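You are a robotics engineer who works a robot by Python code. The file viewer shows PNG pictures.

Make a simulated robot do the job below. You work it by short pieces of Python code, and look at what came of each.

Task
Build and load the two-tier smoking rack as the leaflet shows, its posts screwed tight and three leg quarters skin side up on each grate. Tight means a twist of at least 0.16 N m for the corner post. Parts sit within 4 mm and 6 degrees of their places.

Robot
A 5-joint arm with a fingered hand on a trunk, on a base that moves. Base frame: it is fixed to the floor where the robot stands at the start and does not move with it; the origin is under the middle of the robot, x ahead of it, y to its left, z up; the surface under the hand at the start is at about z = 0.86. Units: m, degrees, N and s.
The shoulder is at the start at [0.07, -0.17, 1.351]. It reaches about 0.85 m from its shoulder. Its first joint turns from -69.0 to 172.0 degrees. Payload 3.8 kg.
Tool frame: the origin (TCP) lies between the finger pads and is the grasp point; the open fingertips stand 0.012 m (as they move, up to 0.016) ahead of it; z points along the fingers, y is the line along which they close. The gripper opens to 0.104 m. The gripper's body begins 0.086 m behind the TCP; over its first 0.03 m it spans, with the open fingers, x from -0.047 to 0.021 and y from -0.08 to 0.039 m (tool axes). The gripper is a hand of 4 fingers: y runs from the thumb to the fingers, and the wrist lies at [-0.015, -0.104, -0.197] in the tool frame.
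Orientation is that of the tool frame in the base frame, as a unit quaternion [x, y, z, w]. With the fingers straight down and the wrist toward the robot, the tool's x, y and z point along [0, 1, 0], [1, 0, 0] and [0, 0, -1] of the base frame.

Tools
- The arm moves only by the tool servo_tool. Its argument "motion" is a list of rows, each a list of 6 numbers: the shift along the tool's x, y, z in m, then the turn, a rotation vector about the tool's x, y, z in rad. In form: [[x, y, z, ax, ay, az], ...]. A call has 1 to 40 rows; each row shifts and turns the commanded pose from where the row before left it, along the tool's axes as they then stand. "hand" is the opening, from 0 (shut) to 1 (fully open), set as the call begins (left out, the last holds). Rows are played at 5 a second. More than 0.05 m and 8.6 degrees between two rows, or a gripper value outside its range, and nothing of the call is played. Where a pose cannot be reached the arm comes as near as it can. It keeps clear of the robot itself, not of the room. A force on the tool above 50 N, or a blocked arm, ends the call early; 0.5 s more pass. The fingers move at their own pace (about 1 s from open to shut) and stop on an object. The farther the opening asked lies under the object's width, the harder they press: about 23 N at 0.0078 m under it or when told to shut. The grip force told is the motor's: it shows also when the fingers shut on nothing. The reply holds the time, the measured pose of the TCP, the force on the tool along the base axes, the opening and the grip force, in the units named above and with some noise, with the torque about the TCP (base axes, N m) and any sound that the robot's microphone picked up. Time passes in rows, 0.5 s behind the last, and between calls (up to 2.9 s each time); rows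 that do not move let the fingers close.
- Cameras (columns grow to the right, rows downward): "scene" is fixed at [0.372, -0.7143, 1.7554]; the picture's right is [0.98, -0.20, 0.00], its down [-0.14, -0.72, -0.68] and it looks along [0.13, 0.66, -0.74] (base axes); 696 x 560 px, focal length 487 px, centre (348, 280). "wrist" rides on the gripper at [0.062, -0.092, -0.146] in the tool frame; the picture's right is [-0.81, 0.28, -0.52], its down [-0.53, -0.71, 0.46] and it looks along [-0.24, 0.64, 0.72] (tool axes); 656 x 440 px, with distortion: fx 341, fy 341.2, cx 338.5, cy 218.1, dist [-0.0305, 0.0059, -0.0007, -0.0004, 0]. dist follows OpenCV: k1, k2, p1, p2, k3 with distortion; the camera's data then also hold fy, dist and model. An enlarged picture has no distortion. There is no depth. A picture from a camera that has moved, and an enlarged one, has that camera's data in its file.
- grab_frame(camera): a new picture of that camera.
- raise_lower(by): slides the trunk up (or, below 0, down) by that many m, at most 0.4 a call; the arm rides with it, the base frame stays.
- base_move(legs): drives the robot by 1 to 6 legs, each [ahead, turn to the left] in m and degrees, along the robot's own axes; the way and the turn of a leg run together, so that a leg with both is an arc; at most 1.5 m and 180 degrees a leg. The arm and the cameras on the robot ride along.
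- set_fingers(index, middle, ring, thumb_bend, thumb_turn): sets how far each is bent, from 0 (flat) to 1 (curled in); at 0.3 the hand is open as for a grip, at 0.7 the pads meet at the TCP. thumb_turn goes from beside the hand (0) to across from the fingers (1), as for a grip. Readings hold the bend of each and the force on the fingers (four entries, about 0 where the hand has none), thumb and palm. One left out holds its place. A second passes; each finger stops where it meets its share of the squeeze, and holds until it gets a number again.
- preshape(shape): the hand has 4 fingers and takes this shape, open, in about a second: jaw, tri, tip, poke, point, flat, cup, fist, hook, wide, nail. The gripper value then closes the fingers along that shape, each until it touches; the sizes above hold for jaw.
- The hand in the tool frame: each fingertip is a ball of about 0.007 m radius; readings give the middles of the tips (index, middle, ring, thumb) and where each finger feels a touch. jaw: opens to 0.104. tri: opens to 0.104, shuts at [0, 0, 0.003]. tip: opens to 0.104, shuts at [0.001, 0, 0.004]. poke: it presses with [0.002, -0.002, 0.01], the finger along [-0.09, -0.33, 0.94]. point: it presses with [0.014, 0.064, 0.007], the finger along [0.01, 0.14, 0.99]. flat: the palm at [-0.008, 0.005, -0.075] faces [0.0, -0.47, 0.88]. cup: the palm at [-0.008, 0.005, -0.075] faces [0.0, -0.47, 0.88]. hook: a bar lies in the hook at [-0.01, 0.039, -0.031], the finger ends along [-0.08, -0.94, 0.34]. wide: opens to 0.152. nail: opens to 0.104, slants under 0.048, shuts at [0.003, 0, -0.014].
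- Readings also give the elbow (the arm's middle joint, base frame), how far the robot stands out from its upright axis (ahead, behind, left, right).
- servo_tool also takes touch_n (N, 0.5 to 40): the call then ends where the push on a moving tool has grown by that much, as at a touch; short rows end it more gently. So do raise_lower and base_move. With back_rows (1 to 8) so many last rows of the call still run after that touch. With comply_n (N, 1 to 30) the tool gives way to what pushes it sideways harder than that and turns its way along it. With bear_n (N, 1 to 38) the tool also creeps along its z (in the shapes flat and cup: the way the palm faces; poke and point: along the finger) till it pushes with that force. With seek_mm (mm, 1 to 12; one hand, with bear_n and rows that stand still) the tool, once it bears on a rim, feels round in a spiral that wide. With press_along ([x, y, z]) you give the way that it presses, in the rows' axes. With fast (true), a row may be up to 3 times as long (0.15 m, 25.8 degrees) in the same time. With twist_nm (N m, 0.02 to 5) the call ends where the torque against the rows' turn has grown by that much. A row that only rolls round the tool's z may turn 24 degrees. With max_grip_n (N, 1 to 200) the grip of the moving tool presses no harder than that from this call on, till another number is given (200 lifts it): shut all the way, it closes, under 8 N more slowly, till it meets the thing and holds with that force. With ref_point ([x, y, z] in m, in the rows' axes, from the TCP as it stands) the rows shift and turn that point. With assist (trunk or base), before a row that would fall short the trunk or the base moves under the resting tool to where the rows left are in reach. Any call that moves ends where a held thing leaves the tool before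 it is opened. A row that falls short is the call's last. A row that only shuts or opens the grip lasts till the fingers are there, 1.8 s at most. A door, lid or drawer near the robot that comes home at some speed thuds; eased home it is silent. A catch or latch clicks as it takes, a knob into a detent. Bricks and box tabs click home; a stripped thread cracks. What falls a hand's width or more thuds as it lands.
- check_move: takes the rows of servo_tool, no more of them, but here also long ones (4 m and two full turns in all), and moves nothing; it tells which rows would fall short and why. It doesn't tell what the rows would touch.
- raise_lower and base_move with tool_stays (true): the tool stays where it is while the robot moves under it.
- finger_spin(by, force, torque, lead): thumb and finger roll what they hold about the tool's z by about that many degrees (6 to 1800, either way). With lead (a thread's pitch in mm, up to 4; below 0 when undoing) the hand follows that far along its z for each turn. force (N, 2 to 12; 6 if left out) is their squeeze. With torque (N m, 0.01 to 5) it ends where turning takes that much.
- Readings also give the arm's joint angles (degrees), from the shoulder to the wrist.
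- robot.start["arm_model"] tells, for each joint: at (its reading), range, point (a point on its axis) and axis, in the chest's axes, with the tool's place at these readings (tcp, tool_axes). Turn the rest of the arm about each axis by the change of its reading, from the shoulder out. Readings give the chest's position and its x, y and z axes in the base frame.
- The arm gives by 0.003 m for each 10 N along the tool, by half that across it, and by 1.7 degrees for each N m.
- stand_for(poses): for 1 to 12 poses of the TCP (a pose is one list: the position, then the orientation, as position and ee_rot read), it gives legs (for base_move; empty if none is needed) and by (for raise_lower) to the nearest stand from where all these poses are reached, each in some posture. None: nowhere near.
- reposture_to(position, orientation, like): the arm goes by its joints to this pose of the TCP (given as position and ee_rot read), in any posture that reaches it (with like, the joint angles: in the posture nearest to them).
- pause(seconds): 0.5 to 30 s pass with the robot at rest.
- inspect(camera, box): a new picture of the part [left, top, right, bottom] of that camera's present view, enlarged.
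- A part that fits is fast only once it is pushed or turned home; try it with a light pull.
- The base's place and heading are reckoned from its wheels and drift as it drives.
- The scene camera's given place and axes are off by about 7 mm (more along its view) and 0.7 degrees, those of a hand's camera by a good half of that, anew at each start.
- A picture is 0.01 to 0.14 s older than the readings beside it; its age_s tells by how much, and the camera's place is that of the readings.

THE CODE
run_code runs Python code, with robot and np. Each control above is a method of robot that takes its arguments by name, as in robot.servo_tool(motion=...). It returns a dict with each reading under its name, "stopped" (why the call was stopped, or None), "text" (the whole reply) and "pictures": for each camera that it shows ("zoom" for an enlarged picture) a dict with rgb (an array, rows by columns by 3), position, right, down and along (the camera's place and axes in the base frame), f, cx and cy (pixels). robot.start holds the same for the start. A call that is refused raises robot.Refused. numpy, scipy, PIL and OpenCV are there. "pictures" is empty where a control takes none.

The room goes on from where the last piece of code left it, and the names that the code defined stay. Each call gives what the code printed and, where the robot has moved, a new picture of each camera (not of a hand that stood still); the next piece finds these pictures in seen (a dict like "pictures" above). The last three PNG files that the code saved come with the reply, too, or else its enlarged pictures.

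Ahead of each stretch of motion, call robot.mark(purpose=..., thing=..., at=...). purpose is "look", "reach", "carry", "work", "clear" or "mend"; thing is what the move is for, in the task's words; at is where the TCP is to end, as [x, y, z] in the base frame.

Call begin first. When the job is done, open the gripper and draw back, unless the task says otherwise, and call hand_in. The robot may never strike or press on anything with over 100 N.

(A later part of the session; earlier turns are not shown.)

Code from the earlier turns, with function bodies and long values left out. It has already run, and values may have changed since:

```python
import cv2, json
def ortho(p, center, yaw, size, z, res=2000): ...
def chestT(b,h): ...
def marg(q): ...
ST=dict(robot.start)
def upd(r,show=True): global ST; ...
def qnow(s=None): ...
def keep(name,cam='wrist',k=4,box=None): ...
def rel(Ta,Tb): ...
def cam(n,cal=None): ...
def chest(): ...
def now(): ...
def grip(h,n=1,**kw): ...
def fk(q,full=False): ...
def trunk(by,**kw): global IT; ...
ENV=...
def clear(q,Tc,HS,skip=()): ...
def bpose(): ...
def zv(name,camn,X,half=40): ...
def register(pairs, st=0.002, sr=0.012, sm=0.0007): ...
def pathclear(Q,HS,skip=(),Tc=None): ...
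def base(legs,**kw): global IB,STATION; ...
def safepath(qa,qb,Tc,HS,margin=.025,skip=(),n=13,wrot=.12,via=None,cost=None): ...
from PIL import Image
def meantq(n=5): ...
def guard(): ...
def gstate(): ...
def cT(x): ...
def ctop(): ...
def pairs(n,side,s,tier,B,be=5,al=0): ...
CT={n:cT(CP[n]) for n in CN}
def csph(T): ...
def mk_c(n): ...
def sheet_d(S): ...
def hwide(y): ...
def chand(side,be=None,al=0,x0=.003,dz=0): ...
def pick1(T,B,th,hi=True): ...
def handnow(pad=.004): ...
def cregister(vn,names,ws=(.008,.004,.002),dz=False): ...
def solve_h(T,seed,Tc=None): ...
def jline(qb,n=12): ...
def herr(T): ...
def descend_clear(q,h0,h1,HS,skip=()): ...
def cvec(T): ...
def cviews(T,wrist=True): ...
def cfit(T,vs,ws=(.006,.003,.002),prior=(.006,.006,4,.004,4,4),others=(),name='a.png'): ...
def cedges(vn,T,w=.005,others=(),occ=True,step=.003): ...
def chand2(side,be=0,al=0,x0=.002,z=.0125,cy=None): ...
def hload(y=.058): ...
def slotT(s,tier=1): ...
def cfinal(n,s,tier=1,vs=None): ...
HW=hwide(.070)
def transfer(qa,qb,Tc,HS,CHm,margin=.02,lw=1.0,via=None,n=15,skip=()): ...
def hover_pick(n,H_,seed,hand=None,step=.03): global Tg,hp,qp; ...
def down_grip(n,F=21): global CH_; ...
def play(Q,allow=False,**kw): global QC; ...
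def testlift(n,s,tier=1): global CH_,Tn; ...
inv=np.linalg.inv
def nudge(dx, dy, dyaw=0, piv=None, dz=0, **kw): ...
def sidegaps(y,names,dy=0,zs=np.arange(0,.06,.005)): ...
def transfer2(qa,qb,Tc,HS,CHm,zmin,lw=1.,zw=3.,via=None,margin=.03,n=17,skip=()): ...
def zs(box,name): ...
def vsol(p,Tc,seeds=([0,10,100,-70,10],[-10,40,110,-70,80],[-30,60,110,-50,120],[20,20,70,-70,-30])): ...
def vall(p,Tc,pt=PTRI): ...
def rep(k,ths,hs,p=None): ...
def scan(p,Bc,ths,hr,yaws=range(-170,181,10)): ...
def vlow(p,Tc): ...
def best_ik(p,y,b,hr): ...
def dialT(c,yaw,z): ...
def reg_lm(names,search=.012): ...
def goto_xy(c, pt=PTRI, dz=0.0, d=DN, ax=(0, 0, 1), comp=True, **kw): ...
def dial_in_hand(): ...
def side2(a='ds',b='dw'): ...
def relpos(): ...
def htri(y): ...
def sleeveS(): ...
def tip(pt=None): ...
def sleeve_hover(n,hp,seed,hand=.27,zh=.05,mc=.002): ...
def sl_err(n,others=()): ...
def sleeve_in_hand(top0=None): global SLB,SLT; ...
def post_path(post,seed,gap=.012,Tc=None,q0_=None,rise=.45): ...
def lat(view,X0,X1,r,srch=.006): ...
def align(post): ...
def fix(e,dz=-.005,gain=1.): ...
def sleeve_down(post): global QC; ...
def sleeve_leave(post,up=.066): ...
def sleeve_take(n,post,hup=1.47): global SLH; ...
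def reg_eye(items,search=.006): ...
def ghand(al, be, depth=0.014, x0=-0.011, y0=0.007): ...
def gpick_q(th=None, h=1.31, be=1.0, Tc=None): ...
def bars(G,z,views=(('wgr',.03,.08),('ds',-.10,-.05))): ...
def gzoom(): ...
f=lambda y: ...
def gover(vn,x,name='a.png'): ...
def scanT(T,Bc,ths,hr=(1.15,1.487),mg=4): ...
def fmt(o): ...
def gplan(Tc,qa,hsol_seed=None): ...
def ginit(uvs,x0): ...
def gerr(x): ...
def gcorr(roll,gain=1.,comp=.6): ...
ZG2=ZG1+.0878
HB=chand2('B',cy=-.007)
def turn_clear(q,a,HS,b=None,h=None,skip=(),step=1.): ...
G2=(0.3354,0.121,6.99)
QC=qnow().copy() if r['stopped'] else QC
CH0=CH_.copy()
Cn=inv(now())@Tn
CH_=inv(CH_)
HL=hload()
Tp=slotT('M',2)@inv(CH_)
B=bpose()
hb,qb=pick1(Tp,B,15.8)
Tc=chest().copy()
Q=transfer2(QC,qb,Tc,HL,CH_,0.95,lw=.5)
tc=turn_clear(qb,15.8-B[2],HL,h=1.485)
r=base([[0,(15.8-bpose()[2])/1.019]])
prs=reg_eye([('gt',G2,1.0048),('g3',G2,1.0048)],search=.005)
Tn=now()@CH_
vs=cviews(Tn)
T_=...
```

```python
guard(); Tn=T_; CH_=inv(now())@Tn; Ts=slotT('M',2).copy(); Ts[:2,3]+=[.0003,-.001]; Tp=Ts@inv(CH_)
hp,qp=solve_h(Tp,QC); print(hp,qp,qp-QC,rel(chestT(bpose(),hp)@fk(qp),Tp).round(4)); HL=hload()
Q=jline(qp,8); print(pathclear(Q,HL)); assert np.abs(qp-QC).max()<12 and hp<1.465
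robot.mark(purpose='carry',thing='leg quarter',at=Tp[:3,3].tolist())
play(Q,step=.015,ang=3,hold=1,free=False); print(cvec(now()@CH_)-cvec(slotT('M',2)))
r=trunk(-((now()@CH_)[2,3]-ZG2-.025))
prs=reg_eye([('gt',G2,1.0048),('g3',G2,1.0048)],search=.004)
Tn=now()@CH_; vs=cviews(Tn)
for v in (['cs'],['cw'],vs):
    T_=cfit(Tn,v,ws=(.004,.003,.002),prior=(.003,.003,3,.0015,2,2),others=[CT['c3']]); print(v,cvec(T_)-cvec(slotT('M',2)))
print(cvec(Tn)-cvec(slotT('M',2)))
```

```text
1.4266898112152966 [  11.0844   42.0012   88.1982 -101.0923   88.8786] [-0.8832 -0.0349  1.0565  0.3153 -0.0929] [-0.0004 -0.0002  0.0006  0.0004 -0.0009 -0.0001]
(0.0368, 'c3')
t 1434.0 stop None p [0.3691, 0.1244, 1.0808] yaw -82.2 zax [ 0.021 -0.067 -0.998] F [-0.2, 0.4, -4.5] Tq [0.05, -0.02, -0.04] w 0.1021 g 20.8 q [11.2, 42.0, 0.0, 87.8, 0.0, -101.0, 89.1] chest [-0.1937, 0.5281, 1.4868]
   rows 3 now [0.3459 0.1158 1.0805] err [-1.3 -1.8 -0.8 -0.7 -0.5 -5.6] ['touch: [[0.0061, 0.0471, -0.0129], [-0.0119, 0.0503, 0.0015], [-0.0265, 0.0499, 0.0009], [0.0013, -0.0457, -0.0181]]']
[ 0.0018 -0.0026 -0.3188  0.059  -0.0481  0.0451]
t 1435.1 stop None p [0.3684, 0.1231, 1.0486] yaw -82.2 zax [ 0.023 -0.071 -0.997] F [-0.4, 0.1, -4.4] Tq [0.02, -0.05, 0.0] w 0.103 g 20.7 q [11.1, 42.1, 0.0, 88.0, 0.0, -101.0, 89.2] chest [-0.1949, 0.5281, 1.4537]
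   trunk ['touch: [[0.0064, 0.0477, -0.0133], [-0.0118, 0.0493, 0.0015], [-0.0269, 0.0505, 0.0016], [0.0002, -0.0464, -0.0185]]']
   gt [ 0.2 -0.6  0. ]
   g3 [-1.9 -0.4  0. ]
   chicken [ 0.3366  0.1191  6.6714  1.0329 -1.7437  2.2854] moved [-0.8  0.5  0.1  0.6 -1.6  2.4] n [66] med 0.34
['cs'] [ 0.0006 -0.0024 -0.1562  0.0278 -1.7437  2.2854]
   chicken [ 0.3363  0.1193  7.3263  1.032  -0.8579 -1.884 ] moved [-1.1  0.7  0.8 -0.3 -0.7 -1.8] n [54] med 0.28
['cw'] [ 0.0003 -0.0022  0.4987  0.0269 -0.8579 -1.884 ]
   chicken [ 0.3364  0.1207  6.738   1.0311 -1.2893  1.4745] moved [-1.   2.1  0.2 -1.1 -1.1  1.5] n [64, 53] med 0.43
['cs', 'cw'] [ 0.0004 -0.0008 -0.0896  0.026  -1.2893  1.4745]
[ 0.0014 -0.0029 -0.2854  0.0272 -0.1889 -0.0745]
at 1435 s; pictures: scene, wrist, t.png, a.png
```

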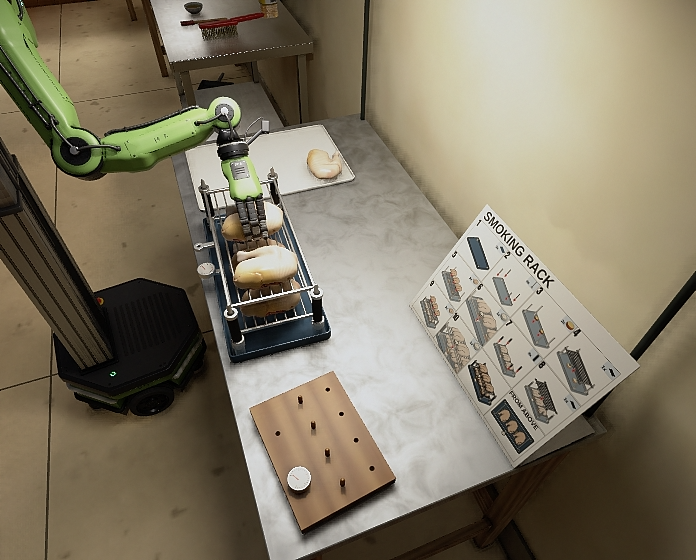

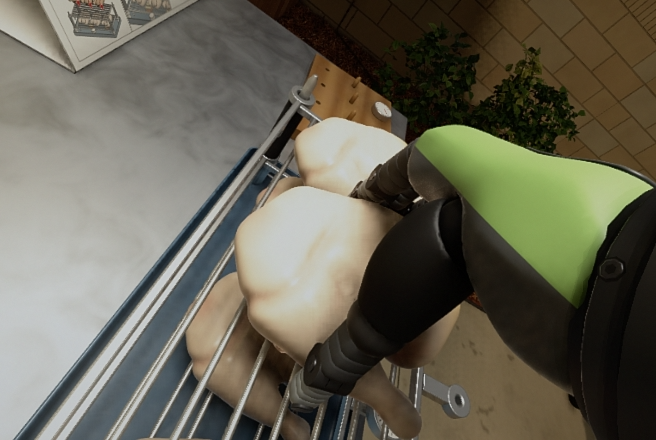

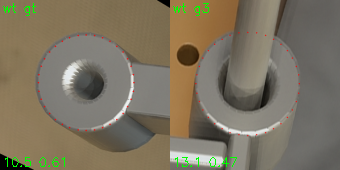

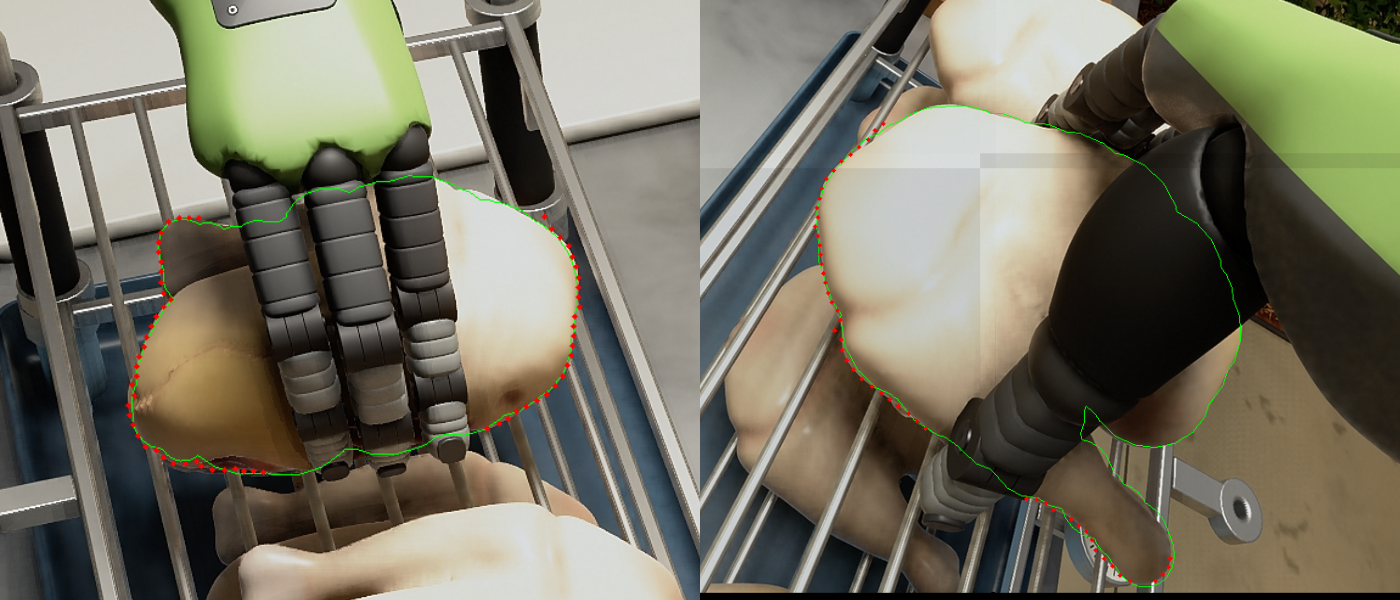

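```python
guard(); x=cvec(Tn); x[:2]+=[-.0009,.001]; CH_=inv(now())@cT(x)
r=trunk(-.030,touch_n=3.5); QC=qnow().copy() if r['stopped'] else QC; m_=meantq(1); print(m_, cvec(now()@CH_)-cvec(slotT('M',2))); gstate()
Tn=now()@CH_; vs=cviews(Tn)
for v in (['cs'],['cw'],vs):
    T_=cfit(Tn,v,ws=(.004,.003,.002),prior=(.003,.003,3,.001,2,2),others=[CT['c3']]); print(v,cvec(T_)-cvec(slotT('M',2)))
```

```text
t 1437.5 stop the force on the tool changed by as much as was asked; the commanded pose is now the measured one p [0.3669, 0.1231, 1.0225] yaw -82.3 zax [ 0.021 -0.075 -0.997] F [0.0, -0.4, -2.9] Tq [-0.07, 0.01, -0.03] w 0.1028 g 21.0 q [11.0, 42.4, 0.0, 88.4, 0.0, -101.5, 89.1] chest [-0.1942, 0.528, 1.4252]
   trunk ['touch: [[0.0046, 0.0472, -0.013], [-0.0116, 0.0494, 0.0013], [-0.0267, 0.0518, 0.0015], [-0.0005, -0.0463, -0.0181]]', 'stopped: the force on the tool changed by as much as was asked; the commanded pose is now the measured one']
1438.0 [ 0.4   0.1  -2.9   0.02  0.01 -0.01] [0. 0. 0. 0. 0. 0.] ['mean force: [0.03, -0.24, -3.24]', 'touch: [[0.0052, 0.0469, -0.0132], [-0.0116, 0.0498, 0.002], [-0.0272, 0.0515, 0.0025], [0.0008, -0.0462, -0.0185]]']
[ 0.4   0.1  -2.9   0.02  0.01 -0.01] [-0.0005 -0.0028 -0.3832  0.0009 -0.0023 -0.2628]
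   ff [14.7, 5.5, 4.2, 0.0, 23.7, 0.1] bend [0.31, 0.34, 0.33, 0.34, 0.98] cont [[-1.3, -10.2, -15.8], [-1.2, -4.3, -2.7], [-0.4, -3.5, 1.5], [1.3, 10.3, -21.7]] F [0.03, -0.24, -3.24] Tq [0.02, 0.01, -0.01] ang [-82.5   4.3   0.6]
   chicken [ 0.3352  0.1191  6.6381  1.0063 -0.7518  1.526 ] moved [-0.2  0.3  0.2  0.3 -0.7  1.8] n [67] med 0.33
['cs'] [-0.0007 -0.0024 -0.1895  0.0012 -0.7518  1.526 ]
   chicken [ 0.3352  0.1182  7.0269  1.0058 -1.0426 -1.684 ] moved [-0.3 -0.6  0.6 -0.2 -1.  -1.4] n [54] med 0.38
['cw'] [-0.0008 -0.0034  0.1993  0.0007 -1.0426 -1.684 ]
   chicken [ 0.3353  0.1194  6.2535  1.0059 -1.0204  0.8021] moved [-0.1  0.6 -0.2 -0.1 -1.   1.1] n [72, 53] med 0.49
['cs', 'cw'] [-0.0007 -0.0022 -0.5741  0.0008 -1.0204  0.8021]
at 1438 s; pictures: scene, wrist, a.png
```

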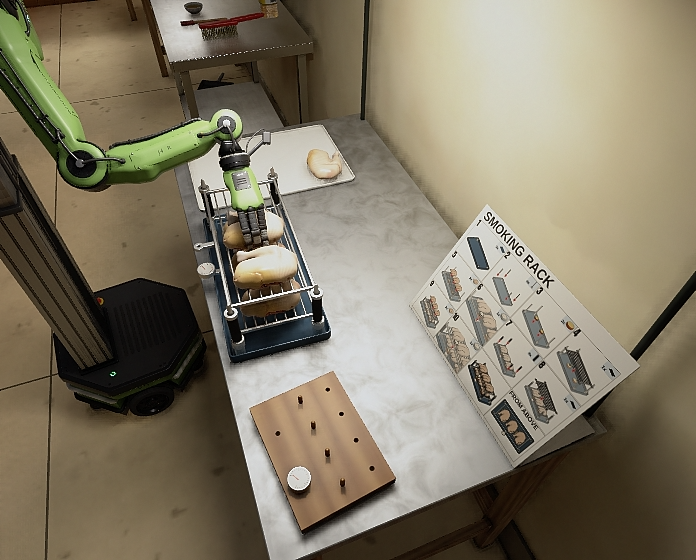

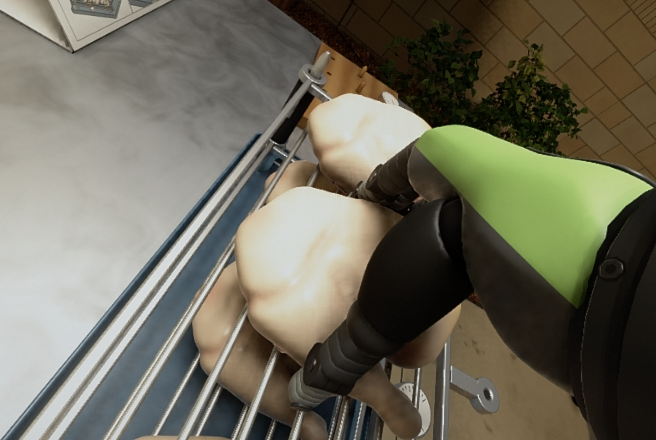

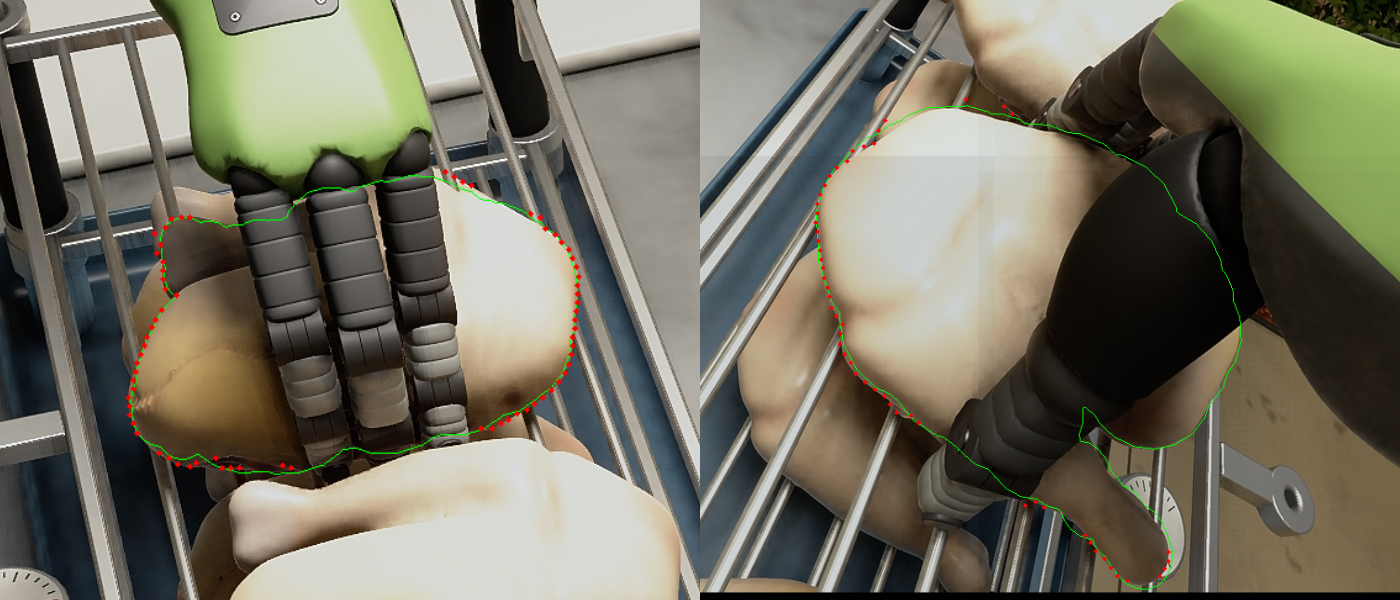

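```python
robot.mark(purpose='clear',thing='leg quarter',at=(now()[:3,3]+[0,0,.09]).tolist())
grip(.705); gstate()
x=cvec(T_); x[3]=ZG2; x[4:]=0; CT['c2']=cT(x); cfinal('c2','M',2,cviews(CT['c2'])); ENV['c2']=mk_c('c2'); sidegaps(abs(ST['fingertips'][0][1]),['c2','c3'])
```

```text
t 1438.7 stop None p [0.3689, 0.1229, 1.022] yaw -82.2 zax [ 0.021 -0.073 -0.997] F [1.1, -1.2, 0.6] Tq [-0.04, 0.01, 0.02] w 0.0956 g 0.0 q [11.2, 42.3, 0.0, 88.2, 0.0, -101.3, 89.1] chest [-0.195, 0.53, 1.4255]
    [2.9, 0.0, 0.0, 0.0, 1.2, 0.0] [[0.0063, 0.0574, 0.0032], [-0.0124, 0.0557, 0.0052], [-0.0278, 0.0562, 0.0008], [-0.0014, -0.0608, 0.0006]] ['mean force: [0.1, -0.65, -0.89]', 'touch: [[0.0059, 0.0457, -0.0114], -, -, [-0.0006, -0.0523, -0.007]]']
   ff [2.9, 0.0, 0.0, 0.0, 1.2, 0.0] bend [0.3, 0.32, 0.32, 0.35, 0.97] cont [[-0.4, -11.7, -14.6], None, None, [0.8, 8.5, -7.6]] F [0.1, -0.65, -0.89] Tq [-0.04, 0.01, 0.02] ang [-82.5   4.3   0.8]
   chicken [ 0.3348  0.1212  6.7382  1.0053 -0.4651  0.1949] moved [-0.6  1.8  0.5  0.2 -0.5  0.2] n [73, 52] med 0.47
   error mm [-1.2 -0.4] deg -0.1
0.0574 thumb c2 [-5.7 -4.6 -3.9 -2.2 -0.9  1.2  4.1  7.5 11.4 15.5 19.8 24. ]
0.0574 fing c2 [ 2.3  2.   2.1  2.9  4.4  6.5  9.1 11.8 14.8 18.1 21.7 25.5]
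0.0574 fing c3 [ 4.2  4.4  4.6  5.6  7.5 10.1 13.2 16.7 20.6 24.6 28.8 33.2]
at 1439 s; pictures: scene, wrist, c.png
```

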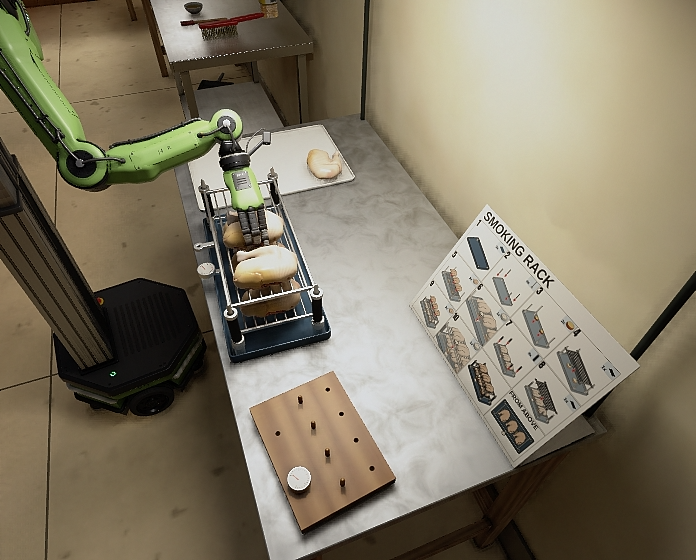

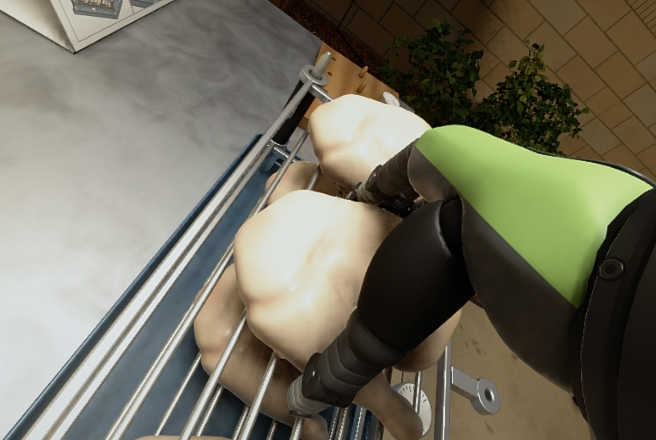

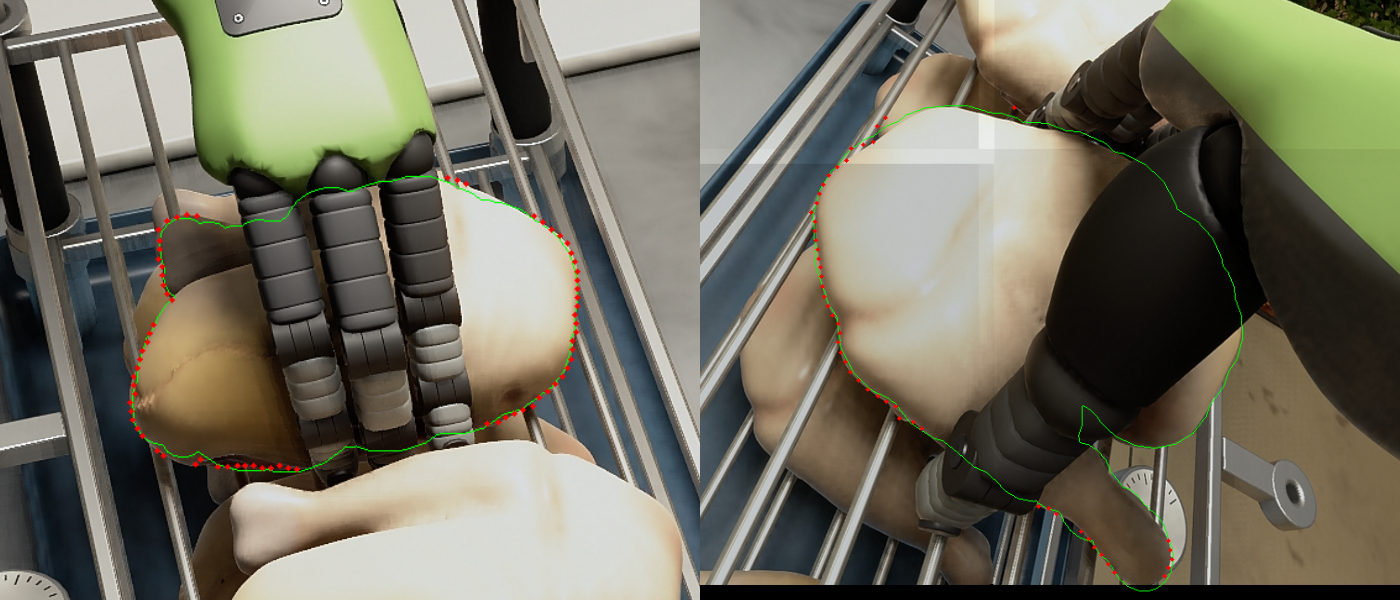

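```python
r=upd(robot.pause(seconds=.5),False); gstate(); print(ST['fingertips']); sidegaps(abs(ST['fingertips'][0][1]),['c2','c3'])
```

```text
ff [2.3, 0.0, 0.0, 0.1, 0.5, 0.0] bend [0.29, 0.32, 0.31, 0.38, 0.97] cont [[-0.7, -14.2, -16.2], None, None, [0.5, 6.0, -8.1]] F [0.4, -1.74, 0.76] Tq [-0.04, 0.02, 0.03] ang [-82.4   4.2   0.7]
[[0.0049, 0.0592, 0.0033], [-0.0124, 0.0557, 0.0052], [-0.0278, 0.0562, 0.0008], [-0.0011, -0.0589, 0.001]]
0.0592 thumb c2 [-3.8 -2.9 -1.7 -0.3  1.4  3.3  5.9  9.1 12.8 16.7 20.9 25.2]
0.0592 fing c2 [ 2.6  2.7  2.8  3.5  5.   7.   9.5 12.3 15.2 18.5 22.  25.8]
0.0592 fing c3 [ 3.6  3.8  3.9  4.9  6.8  9.4 12.6 16.1 20.  24.  28.3 32.7]
at 1440 s; pictures: scene, wrist
```

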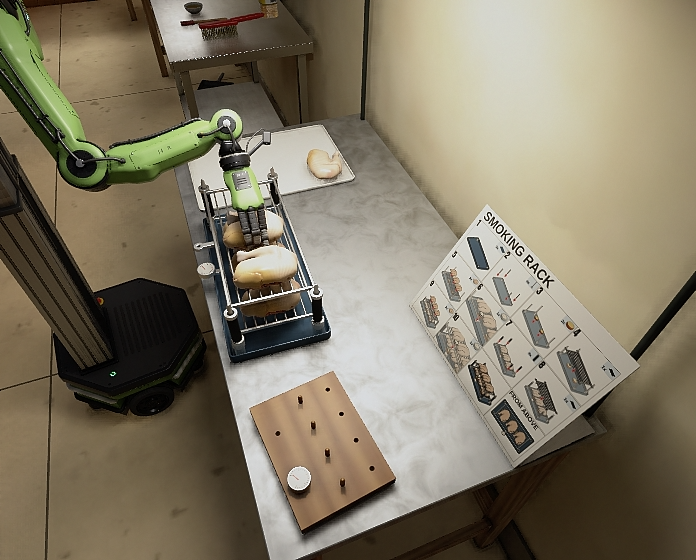

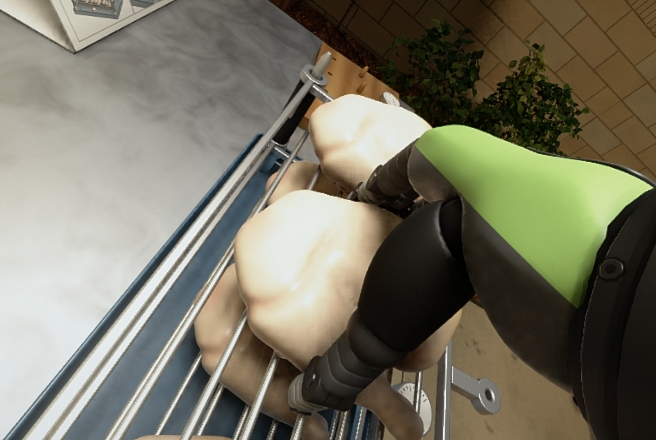

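```python
grip(.737,n=2); gstate(); print(ST['fingertips'])
if max(ST['finger forces'][:5])<1.2:
    r=trunk(1.486-chest()[2,3]); QC=qnow().copy() if r['stopped'] else QC; gstate()
    cfinal('c2','M',2); cfinal('c3','R',2)
```

```text
t 1440.7 stop None p [0.3684, 0.1253, 1.0214] yaw -82.2 zax [ 0.021 -0.071 -0.997] F [-0.1, 0.8, -0.2] Tq [0.01, 0.01, -0.01] w 0.1115 g 0.0 q [11.2, 42.2, 0.0, 88.3, 0.0, -101.5, 89.0] chest [-0.1951, 0.5305, 1.4255]
    [0.1, 0.1, 0.0, 0.1, 0.0, 0.0] [[0.0062, 0.063, -0.0003], [-0.0111, 0.0631, 0.0012], [-0.0279, 0.0628, -0.0027], [-0.0002, -0.0633, -0.0001]] ['mean force: [0.46, -0.35, 0.15]']
   ff [0.1, 0.1, 0.0, 0.1, 0.0, 0.0] bend [0.28, 0.28, 0.28, 0.38, 0.97] cont None F [0.46, -0.35, 0.15] Tq [0.01, 0.01, -0.01] ang [-82.4   4.2   0.7]
[[0.0062, 0.063, -0.0003], [-0.0111, 0.0631, 0.0012], [-0.0279, 0.0628, -0.0027], [-0.0002, -0.0633, -0.0001]]
t 1442.0 stop None p [0.3688, 0.1252, 1.0823] yaw -82.2 zax [ 0.021 -0.071 -0.997] F [-0.2, -0.1, 0.1] Tq [0.01, 0.0, -0.02] w 0.1115 g 0.1 q [11.0, 42.1, 0.0, 88.0, 0.0, -101.0, 89.2] chest [-0.1951, 0.5275, 1.488]
   trunk []
   ff [0.0, 0.1, 0.1, 0.0, 0.0, 0.0] bend [0.28, 0.28, 0.28, 0.38, 0.97] cont None F [0.46, -0.35, 0.15] Tq [0.01, 0.0, -0.02] ang [-82.4   4.2   0.7]
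   chicken [ 0.3347  0.1223  7.1737  1.0054 -0.2685  0.9756] moved [-0.   1.1  0.4  0.   0.2  0.8] n [91] med 0.48
   error mm [-1.3  0.8] deg 0.3
   chicken [ 0.3518  0.003   7.2688  1.0052 -1.2872  3.6013] moved [ 0.4  3.6 -0.1  0.1 -1.4  3.2] n [129] med 0.82
   error mm [1.1 4.3] deg 0.4
at 1442 s; pictures: scene, wrist, c.png
```

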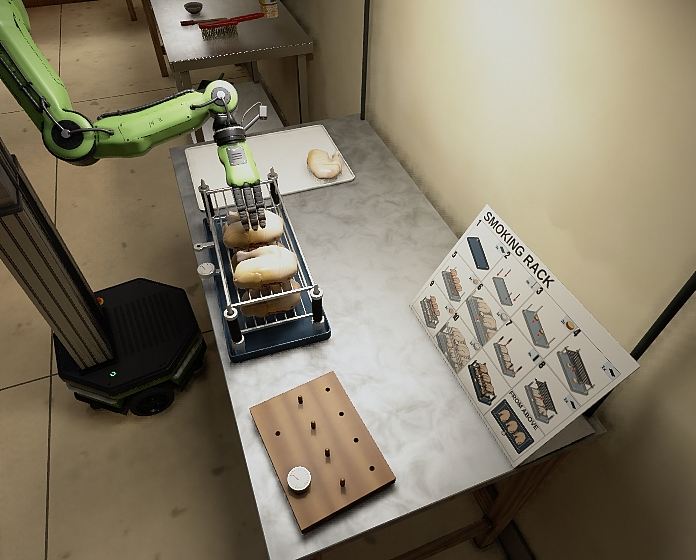

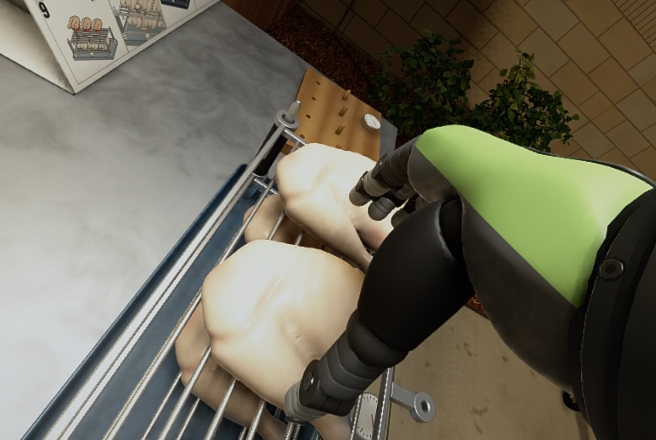

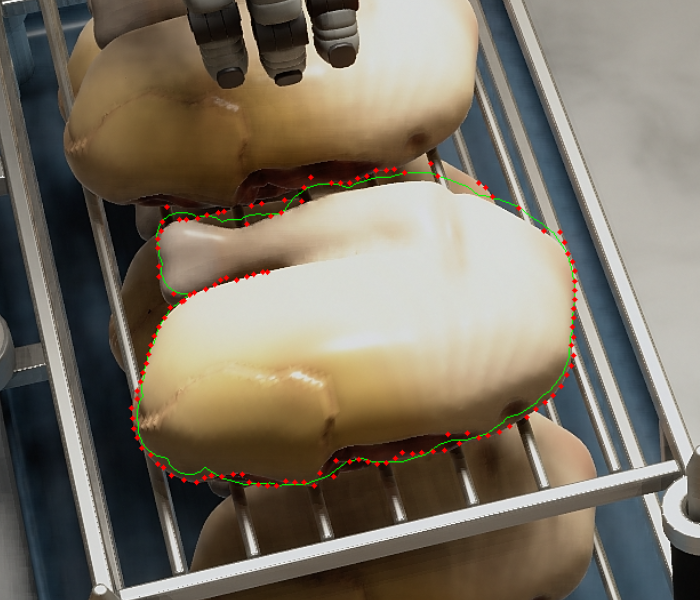

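```python
CT['c3']=cT([0.3514,-0.0006,7.3997,1.0051,0,0]); x=cvec(CT['c2']); x[4:]=0; CT['c2']=cT(x)
B=bpose(); print(B)
print(fmt(scanT(CT['c6']@HB,B[:2],np.arange(20,32,1))))
print(fmt(scanT(slotT('L',2)@HB,B[:2],np.arange(6,24,2))))
for th in(25,26,27):
    h,q=pick1(CT['c6']@HB,B,th); print(th,h,q.round(),clear(q,chestT((B[0],B[1],th),h),HW,('c6','sheet','table')))
Tp=slotT('L',2)@HB
for y in(.056,.06,.063,.066):
    H=hwide(y); S=np.c_[H[:,:3]@Tp[:3,:3].T+Tp[:3,3],H[:,3]]; print(y,[ENV['c2'](S+[0,0,z,0]).min().round(4) for z in(0,.01,.02,.03)], {k:round(float(f(S).min()),3) for k,f in ENV.items() if f(S).min()<.03})
for th in(10,12,14):
    h,q=pick1(Tp,B,th); print(th,h,q.round(),clear(q,chestT((B[0],B[1],th),h),hwide(.056),('c2','rack2')))
```

```text
(np.float64(-0.21676628203717938), np.float64(0.5224356236330734), np.float64(15.679020433604432))
24:h1.26[47, 11, 52, -64, 13]m34 25:h1.30[46, 12, 44, -55, 14]m35 26:h1.34[47, 13, 36, -48, 14]m34 27:h1.36[48, 13, 29, -42, 15]m27 28:h1.37[50, 14, 21, -36, 15]m19 29:h1.38[53, 15, 13, -31, 15]m11
10:h1.22[-44, 133, 79, 65, 62]m14 12:h1.27[-49, 129, 80, 61, 58]m17 14:h1.30[-52, 126, 79, 58, 56]m14 16:h1.33[-55, 123, 78, 57, 54]m11 18:h1.35[-57, 120, 77, 56, 52]m9 20:h1.37[-59, 117, 76, 55, 51]m7 22:h1.38[-60, 114, 75, 54, 49]m6
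25 1.3044619155679646 [ 46.  12.  44. -55.  14.] (0.0805, 'pNL')
26 1.3361610159742028 [ 47.  13.  36. -48.  14.] (0.1022, 'pNL')
27 1.3588758825354939 [ 48.  13.  29. -42.  15.] (0.1185, 'pFL')
0.056 [np.float64(0.0069), np.float64(0.006), np.float64(0.0068), np.float64(0.0103)] {'rack2': 0.002, 'c2': 0.007}
0.06 [np.float64(0.0029), np.float64(0.002), np.float64(0.0032), np.float64(0.0074)] {'rack2': 0.003, 'c2': 0.003}
0.063 [np.float64(-0.0004), np.float64(-0.0006), np.float64(0.0009), np.float64(0.0062)] {'rack2': 0.005, 'c2': -0.0}
0.066 [np.float64(-0.0035), np.float64(-0.0036), np.float64(-0.0009), np.float64(0.0055)] {'rack2': 0.006, 'c2': -0.004}
10 1.220246895680825 [-44. 133.  79.  65.  62.] (0.0458, 'c4')
12 1.2686970180003492 [-49. 129.  80.  61.  58.] (0.0458, 'c4')
14 1.301405750912502 [-52. 126.  79.  58.  56.] (0.0458, 'c4')
at 1442 s; pictures: none, as the robot has not moved
```

```python
h6,q6=pick1(CT['c6']@HB,B,26)
print(turn_clear(QC,26-B[2],hwide(.063)))
Tc=chestT((B[0],B[1],26),1.486); Q=safepath(QC,q6,Tc,HW,margin=.035)
for q in Q[::7]: print(q.round(0),(Tc@fk(q))[:3,3].round(3),clear(q,Tc,HW))
CHs=CH_.copy(); CH_=inv(HB); HL=hload(); CH_=CHs
hb,qb=pick1(slotT('L',2)@HB,B,12)
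for th in(26,):
    Tc=chestT((B[0],B[1],th),1.486)
    Qc=transfer2(q6,qb,Tc,HL,inv(HB),1.03,lw=.5,via=np.array([-45,70,110,-35,80.]),skip=('c6',))
    Qc=transfer2(q6,qb,Tc,HL,inv(HB),1.03,lw=.5,skip=('c6',))
```

```text
(0.0322, 'c2', 3)
   path clearance (0.0388, 'pFL') margin 14
[  11.   42.   88. -102.   89.] [0.408 0.222 1.084] (0.0493, 'c2')
[ 15.  38.  85. -96.  78.] [0.433 0.267 1.074] (0.0418, 'pFL')
[ 20.  33.  81. -89.  67.] [0.458 0.312 1.065] (0.0417, 'pFL')
[ 25.  29.  75. -82.  56.] [0.482 0.358 1.055] (0.0642, 'pFL')
[ 30.  24.  68. -75.  45.] [0.504 0.405 1.046] (0.0968, 'pFL')
[ 35.  20.  59. -67.  35.] [0.526 0.452 1.038] (0.1329, 'pFL')
[ 41.  16.  49. -58.  24.] [0.545 0.499 1.031] (0.1203, 'c6')
[ 47.  13.  36. -48.  14.] [0.561 0.546 1.026] (0.115, 'c6')
   path clearance (0.0261, 'pNL') margin 5
     [ 47.  13.  36. -48.  14.] [  0.568   0.541 -84.801   1.014   0.005   0.002]
     [ 25.  16.  79. -71.  25.] [  0.487   0.5   -91.212   1.04    0.152   0.23 ]
     [ -1.  23. 115. -84.  41.] [  0.34    0.436 -98.447   1.045   0.04    0.079]
     [-28.  40. 136. -80.  61.] [  0.229   0.374 -97.156   1.058  -0.654   2.572]
     [-47.  67. 137. -55.  75.] [  0.213   0.369 -75.399   1.064  -0.107   3.693]
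     [-53.  97. 121. -16.  78.] [  0.258   0.387 -40.042   1.067   0.161   1.158]
     [-51. 118. 100.  24.  71.] [ 0.33   0.392 -6.124  1.124 -0.323 -1.392]
     [-49. 129.  80.  61.  58.] [ 0.373  0.383 20.829  1.223  0.001 -0.021]
    max tilt 3.9
   path clearance (0.0216, 'rack2') margin 13
     [ 47.  13.  36. -48.  14.] [  0.568   0.541 -84.801   1.014   0.005   0.002]
     [ 52.  18.  32. -52.  19.] [  0.59    0.469 -94.533   1.043  -0.525  -2.455]
     [ 33.  28.  56. -62.  40.] [   0.55     0.349 -113.888    1.028    0.365    0.589]
     [ -4.  47.  92. -59.  69.] [   0.453    0.237 -116.208    1.042    1.793   14.99 ]
     [-37.  76. 101. -23.  84.] [  0.388   0.254 -77.984   1.056  -1.055  13.551]
     [-52. 106.  82.  31.  78.] [  0.385   0.275 -28.13    1.108   0.852   0.648]
     [-52. 124.  69.  63.  66.] [ 0.408  0.319  6.37   1.212  1.539 -2.293]
     [-49. 129.  80.  61.  58.] [ 0.373  0.383 20.829  1.223  0.001 -0.021]
    max tilt 17.9
at 1442 s; pictures: none, as the robot has not moved
```

```python
guard(); Tg=CT['c6']@HB
robot.mark(purpose='reach',thing='leg quarter',at=Tg[:3,3].tolist())
r=base([[0,(26-bpose()[2])/1.019]]); assert not r['stopped']
hp,qp=solve_h(Tg,q6); print(hp,qp,marg(qp)); assert marg(qp)>10
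Q=safepath(QC,qp,chest(),HW,margin=.04)
r=play(Q,step=.03,ang=6,hold=1,free=False,hand=.835)
keep('wc','wrist',2); cregister('wc',['c6'],ws=(.008,.004,.002)); print(herr(Tg))
```

```text
t 1443.3 stop None p [0.4286, 0.2256, 1.0828] yaw -72.2 zax [ 0.035 -0.065 -0.997] F [0.2, -0.6, -0.2] Tq [-0.01, -0.04, 0.0] w 0.1115 g 0.0 q [11.0, 42.2, 0.0, 87.9, 0.0, -101.0, 89.2] chest [-0.195, 0.5265, 1.4875]
   base [-0.2171  0.5201 25.7463] []
1.3155261197075445 [ 46.3186  12.4715  41.906  -52.8066  14.2419] 35.471452905725485
   path clearance (0.0448, 'pFL') margin 14
t 1447.2 stop None p [0.5844, 0.5543, 1.0456] yaw 5.1 zax [ 0.004  0.004 -1.   ] F [-0.3, -0.5, -0.2] Tq [-0.01, 0.0, 0.02] w 0.1275 g 0.1 q [46.5, 12.4, 0.0, 40.9, 0.0, -51.7, 14.4] chest [-0.1956, 0.5294, 1.4874]
   rows 16 now [0.5611 0.5486 1.0456] err [-2.8 -0.4 -3.2  4.  -2.9 -1.7] []
   reg [-3.19  2.25  0.12  0.  ] n 134 med 0.59
   reg [-0.04  0.86 -0.07 -0.  ] n 131 med 0.72
   reg [-0.1   0.74 -0.05  0.01] n 131 med 0.59
   base [-0.221   0.5269 25.7048]
(array([ -3.1,   6.6, 169.1]), array([-0.1,  0.2,  0.2]))
at 1447 s; pictures: scene, wrist, a.png
```

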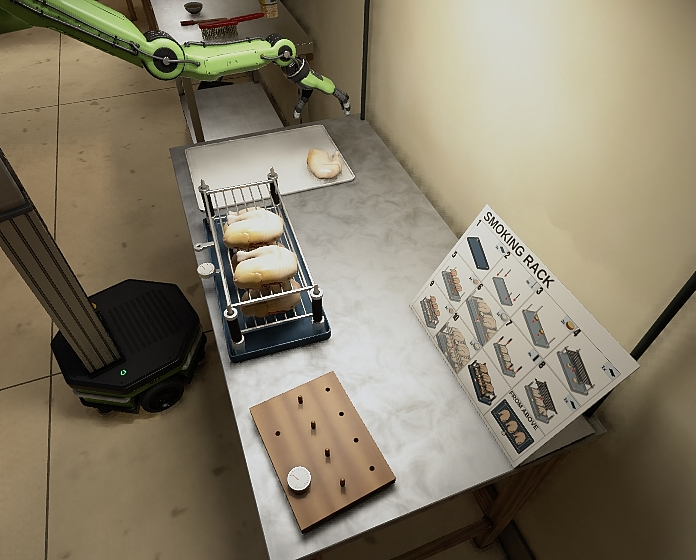

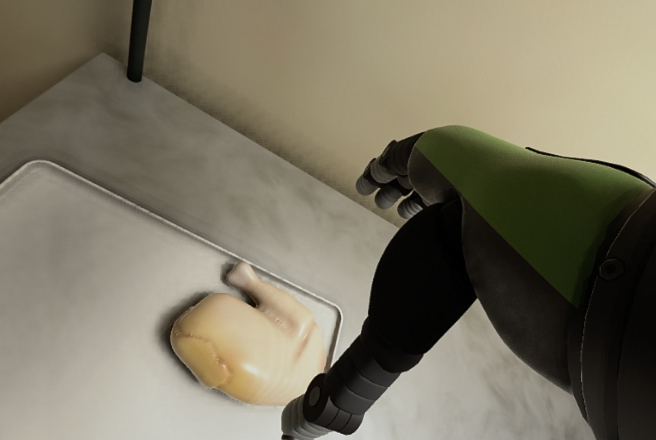

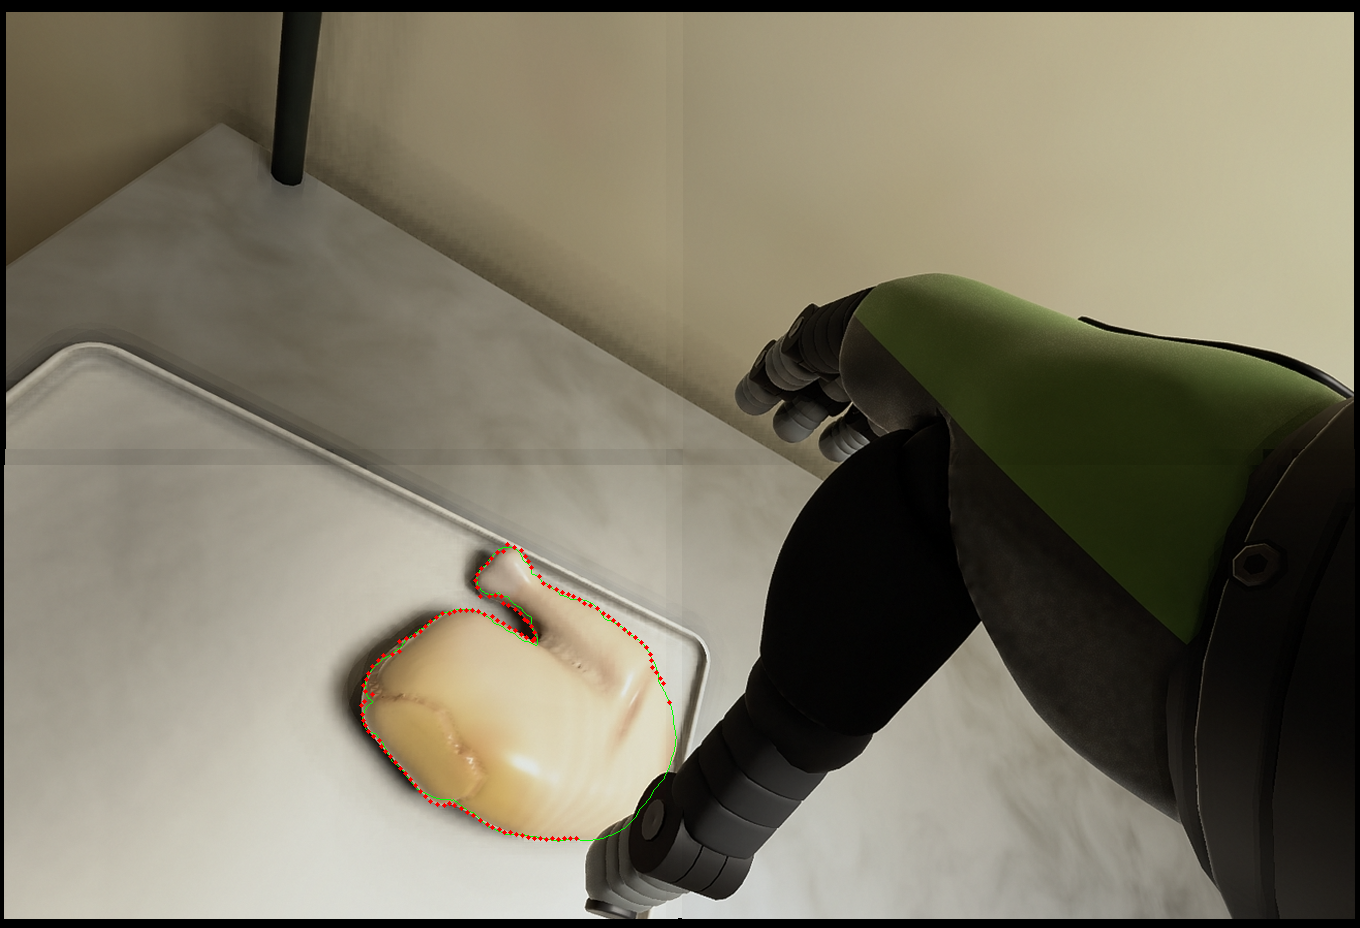

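```python
print([ (z,ENV['sheet'](np.array([[.6,.55,z,0],[.63,.55,z,0],[.65,.55,z,0],[.67,.55,z,0]])).round(4)) for z in(.88,)])
Tg=CT['c6']@HB
for y in(.0705,.06,.056):
    H=hwide(y); S=H[:,:3]@Tg[:3,:3].T+Tg[:3,3]; print(y,S[[0,7,13,19]].round(4))
```

```text
[(0.88, array([0.016, 0.004, 0.016, 0.016]))]
0.0705 [[0.4907 0.5394 0.8818]
 [0.6306 0.5582 0.8808]
 [0.6321 0.5412 0.8798]
 [0.6336 0.5243 0.8843]]
0.06 [[0.5011 0.5404 0.8751]
 [0.6201 0.5572 0.8741]
 [0.6216 0.5403 0.8731]
 [0.6232 0.5234 0.8776]]
0.056 [[0.5051 0.5407 0.8742]
 [0.6161 0.5569 0.8732]
 [0.6177 0.5399 0.8722]
 [0.6192 0.523  0.8767]]
at 1447 s; pictures: none, as the robot has not moved
```

```python
zv('cs','scene',np.array([.60,.54,.87]),45); ims=[]
for v in('cs','wc'):
    im=np.clip(ortho(cam(v),(.60,.54),0,(.2,.2),.873,res=3000),0,255).astype(np.uint8).copy()
    for y,c in((.0705,(255,0,0)),(.056,(0,255,0))):
        H=hwide(y); S=H[:,:3]@Tg[:3,:3].T+Tg[:3,3]
        for s in S[[0,7,13,19]]: cv2.circle(im,(int(300-(s[1]-.54)*3000),int(300-(s[0]-.60)*3000)),21,c,1)
    ims.append(im)
Image.fromarray(np.hstack(ims)).save('a.png')
```

```text
at 1447 s; pictures: a.png
```

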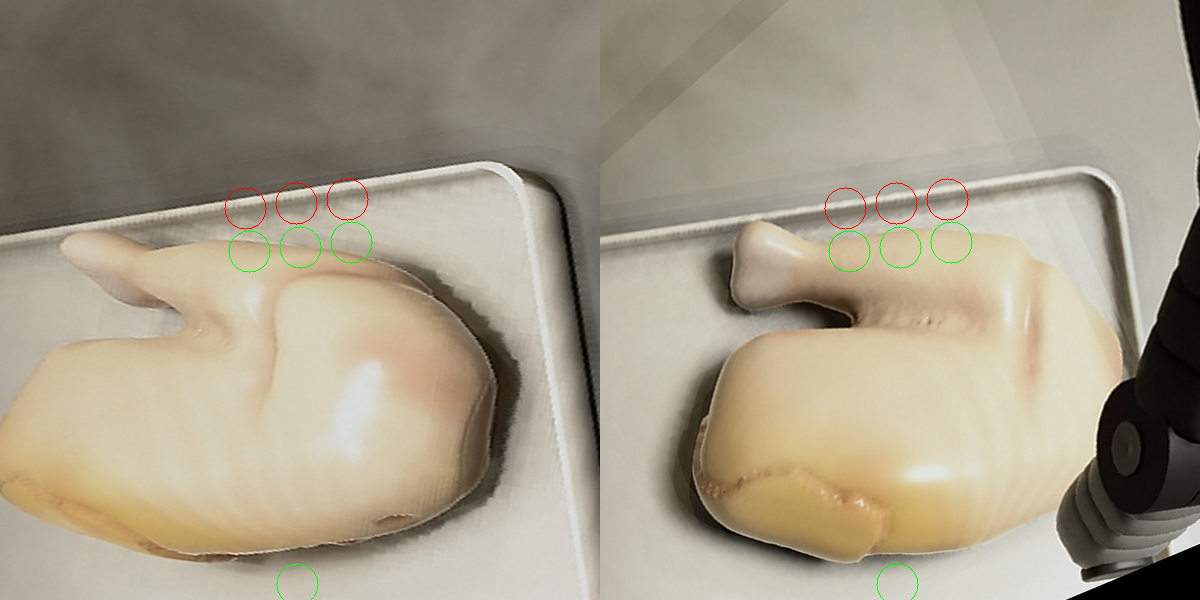

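```python
guard(); H6=chand2('B',cy=-.009); e=hover_pick('c6',H6,QC,hand=.74); print(ST['fingertips'])
r=trunk(-(now()[2,3]-Tg[2,3]-.06))
keep('wc','wrist',2); cregister('wc',['c6'],ws=(.005,.003,.002)); print(herr(Tg))
im=np.clip(ortho(cam('wc'),(.60,.54),0,(.2,.2),.873,res=3000),0,255).astype(np.uint8).copy()
T_=now().copy(); T_[2,3]=Tg[2,3]; S=np.array(ST['fingertips'])@T_[:3,:3].T+T_[:3,3]; print(S.round(4))
for s in S: cv2.circle(im,(int(300-(s[1]-.54)*3000),int(300-(s[0]-.60)*3000)),21,(255,0,0),1)
Image.fromarray(im).save('b.png')
```

```text
h 1.345 [ 49.  13.  31. -44.  14.] (0.1084, 'c6') (0.1168, 'pNL')
t 1448.5 stop None p [0.5849, 0.549, 1.0157] yaw 5.3 zax [ 0.001  0.001 -1.   ] F [0.2, -0.4, 0.2] Tq [-0.01, 0.01, -0.01] w 0.1148 g 0.1 q [49.2, 12.4, 0.0, 29.5, 0.0, -43.1, 13.8] chest [-0.1956, 0.5294, 1.4874]
   rows 4 now [0.5589 0.5469 1.0158] err [-1.3 -0.1 -2.9  0.7 -3.7 -0.5] []
   err in hand axes [1.3 0.1 0. ] (array([ -0. ,   1.3, 139.3]), array([-0. ,  0. ,  0.2]))
[[0.0058, 0.0602, 0.0008], [-0.0114, 0.0619, 0.002], [-0.0283, 0.0636, -0.002], [0.0001, -0.0622, -0.0017]]
t 1450.0 stop None p [0.5852, 0.5487, 0.9372] yaw 5.3 zax [-0.001  0.001 -1.   ] F [0.6, -0.1, 0.0] Tq [0.04, 0.02, -0.01] w 0.1107 g 0.0 q [49.3, 12.5, 0.0, 29.3, 0.0, -43.0, 13.8] chest [-0.1951, 0.5296, 1.4088]
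   trunk []
   reg [ 1.45  0.12 -0.05 -0.04] n 98 med 0.81
   reg [-0.01  0.32 -0.03 -0.04] n 98 med 0.62
   reg [-0.09  0.12 -0.01 -0.04] n 95 med 0.65
   base [-0.2195  0.5275 25.6255]
(array([ 2.1, -0.5, 60.7]), array([-0.2,  0.1,  0.2]))
[[0.6228 0.5568 0.8758]
 [0.6244 0.5394 0.8745]
 [0.6269 0.5225 0.8785]
 [0.4965 0.5394 0.8765]]
at 1450 s; pictures: scene, wrist, a.png, b.png
```

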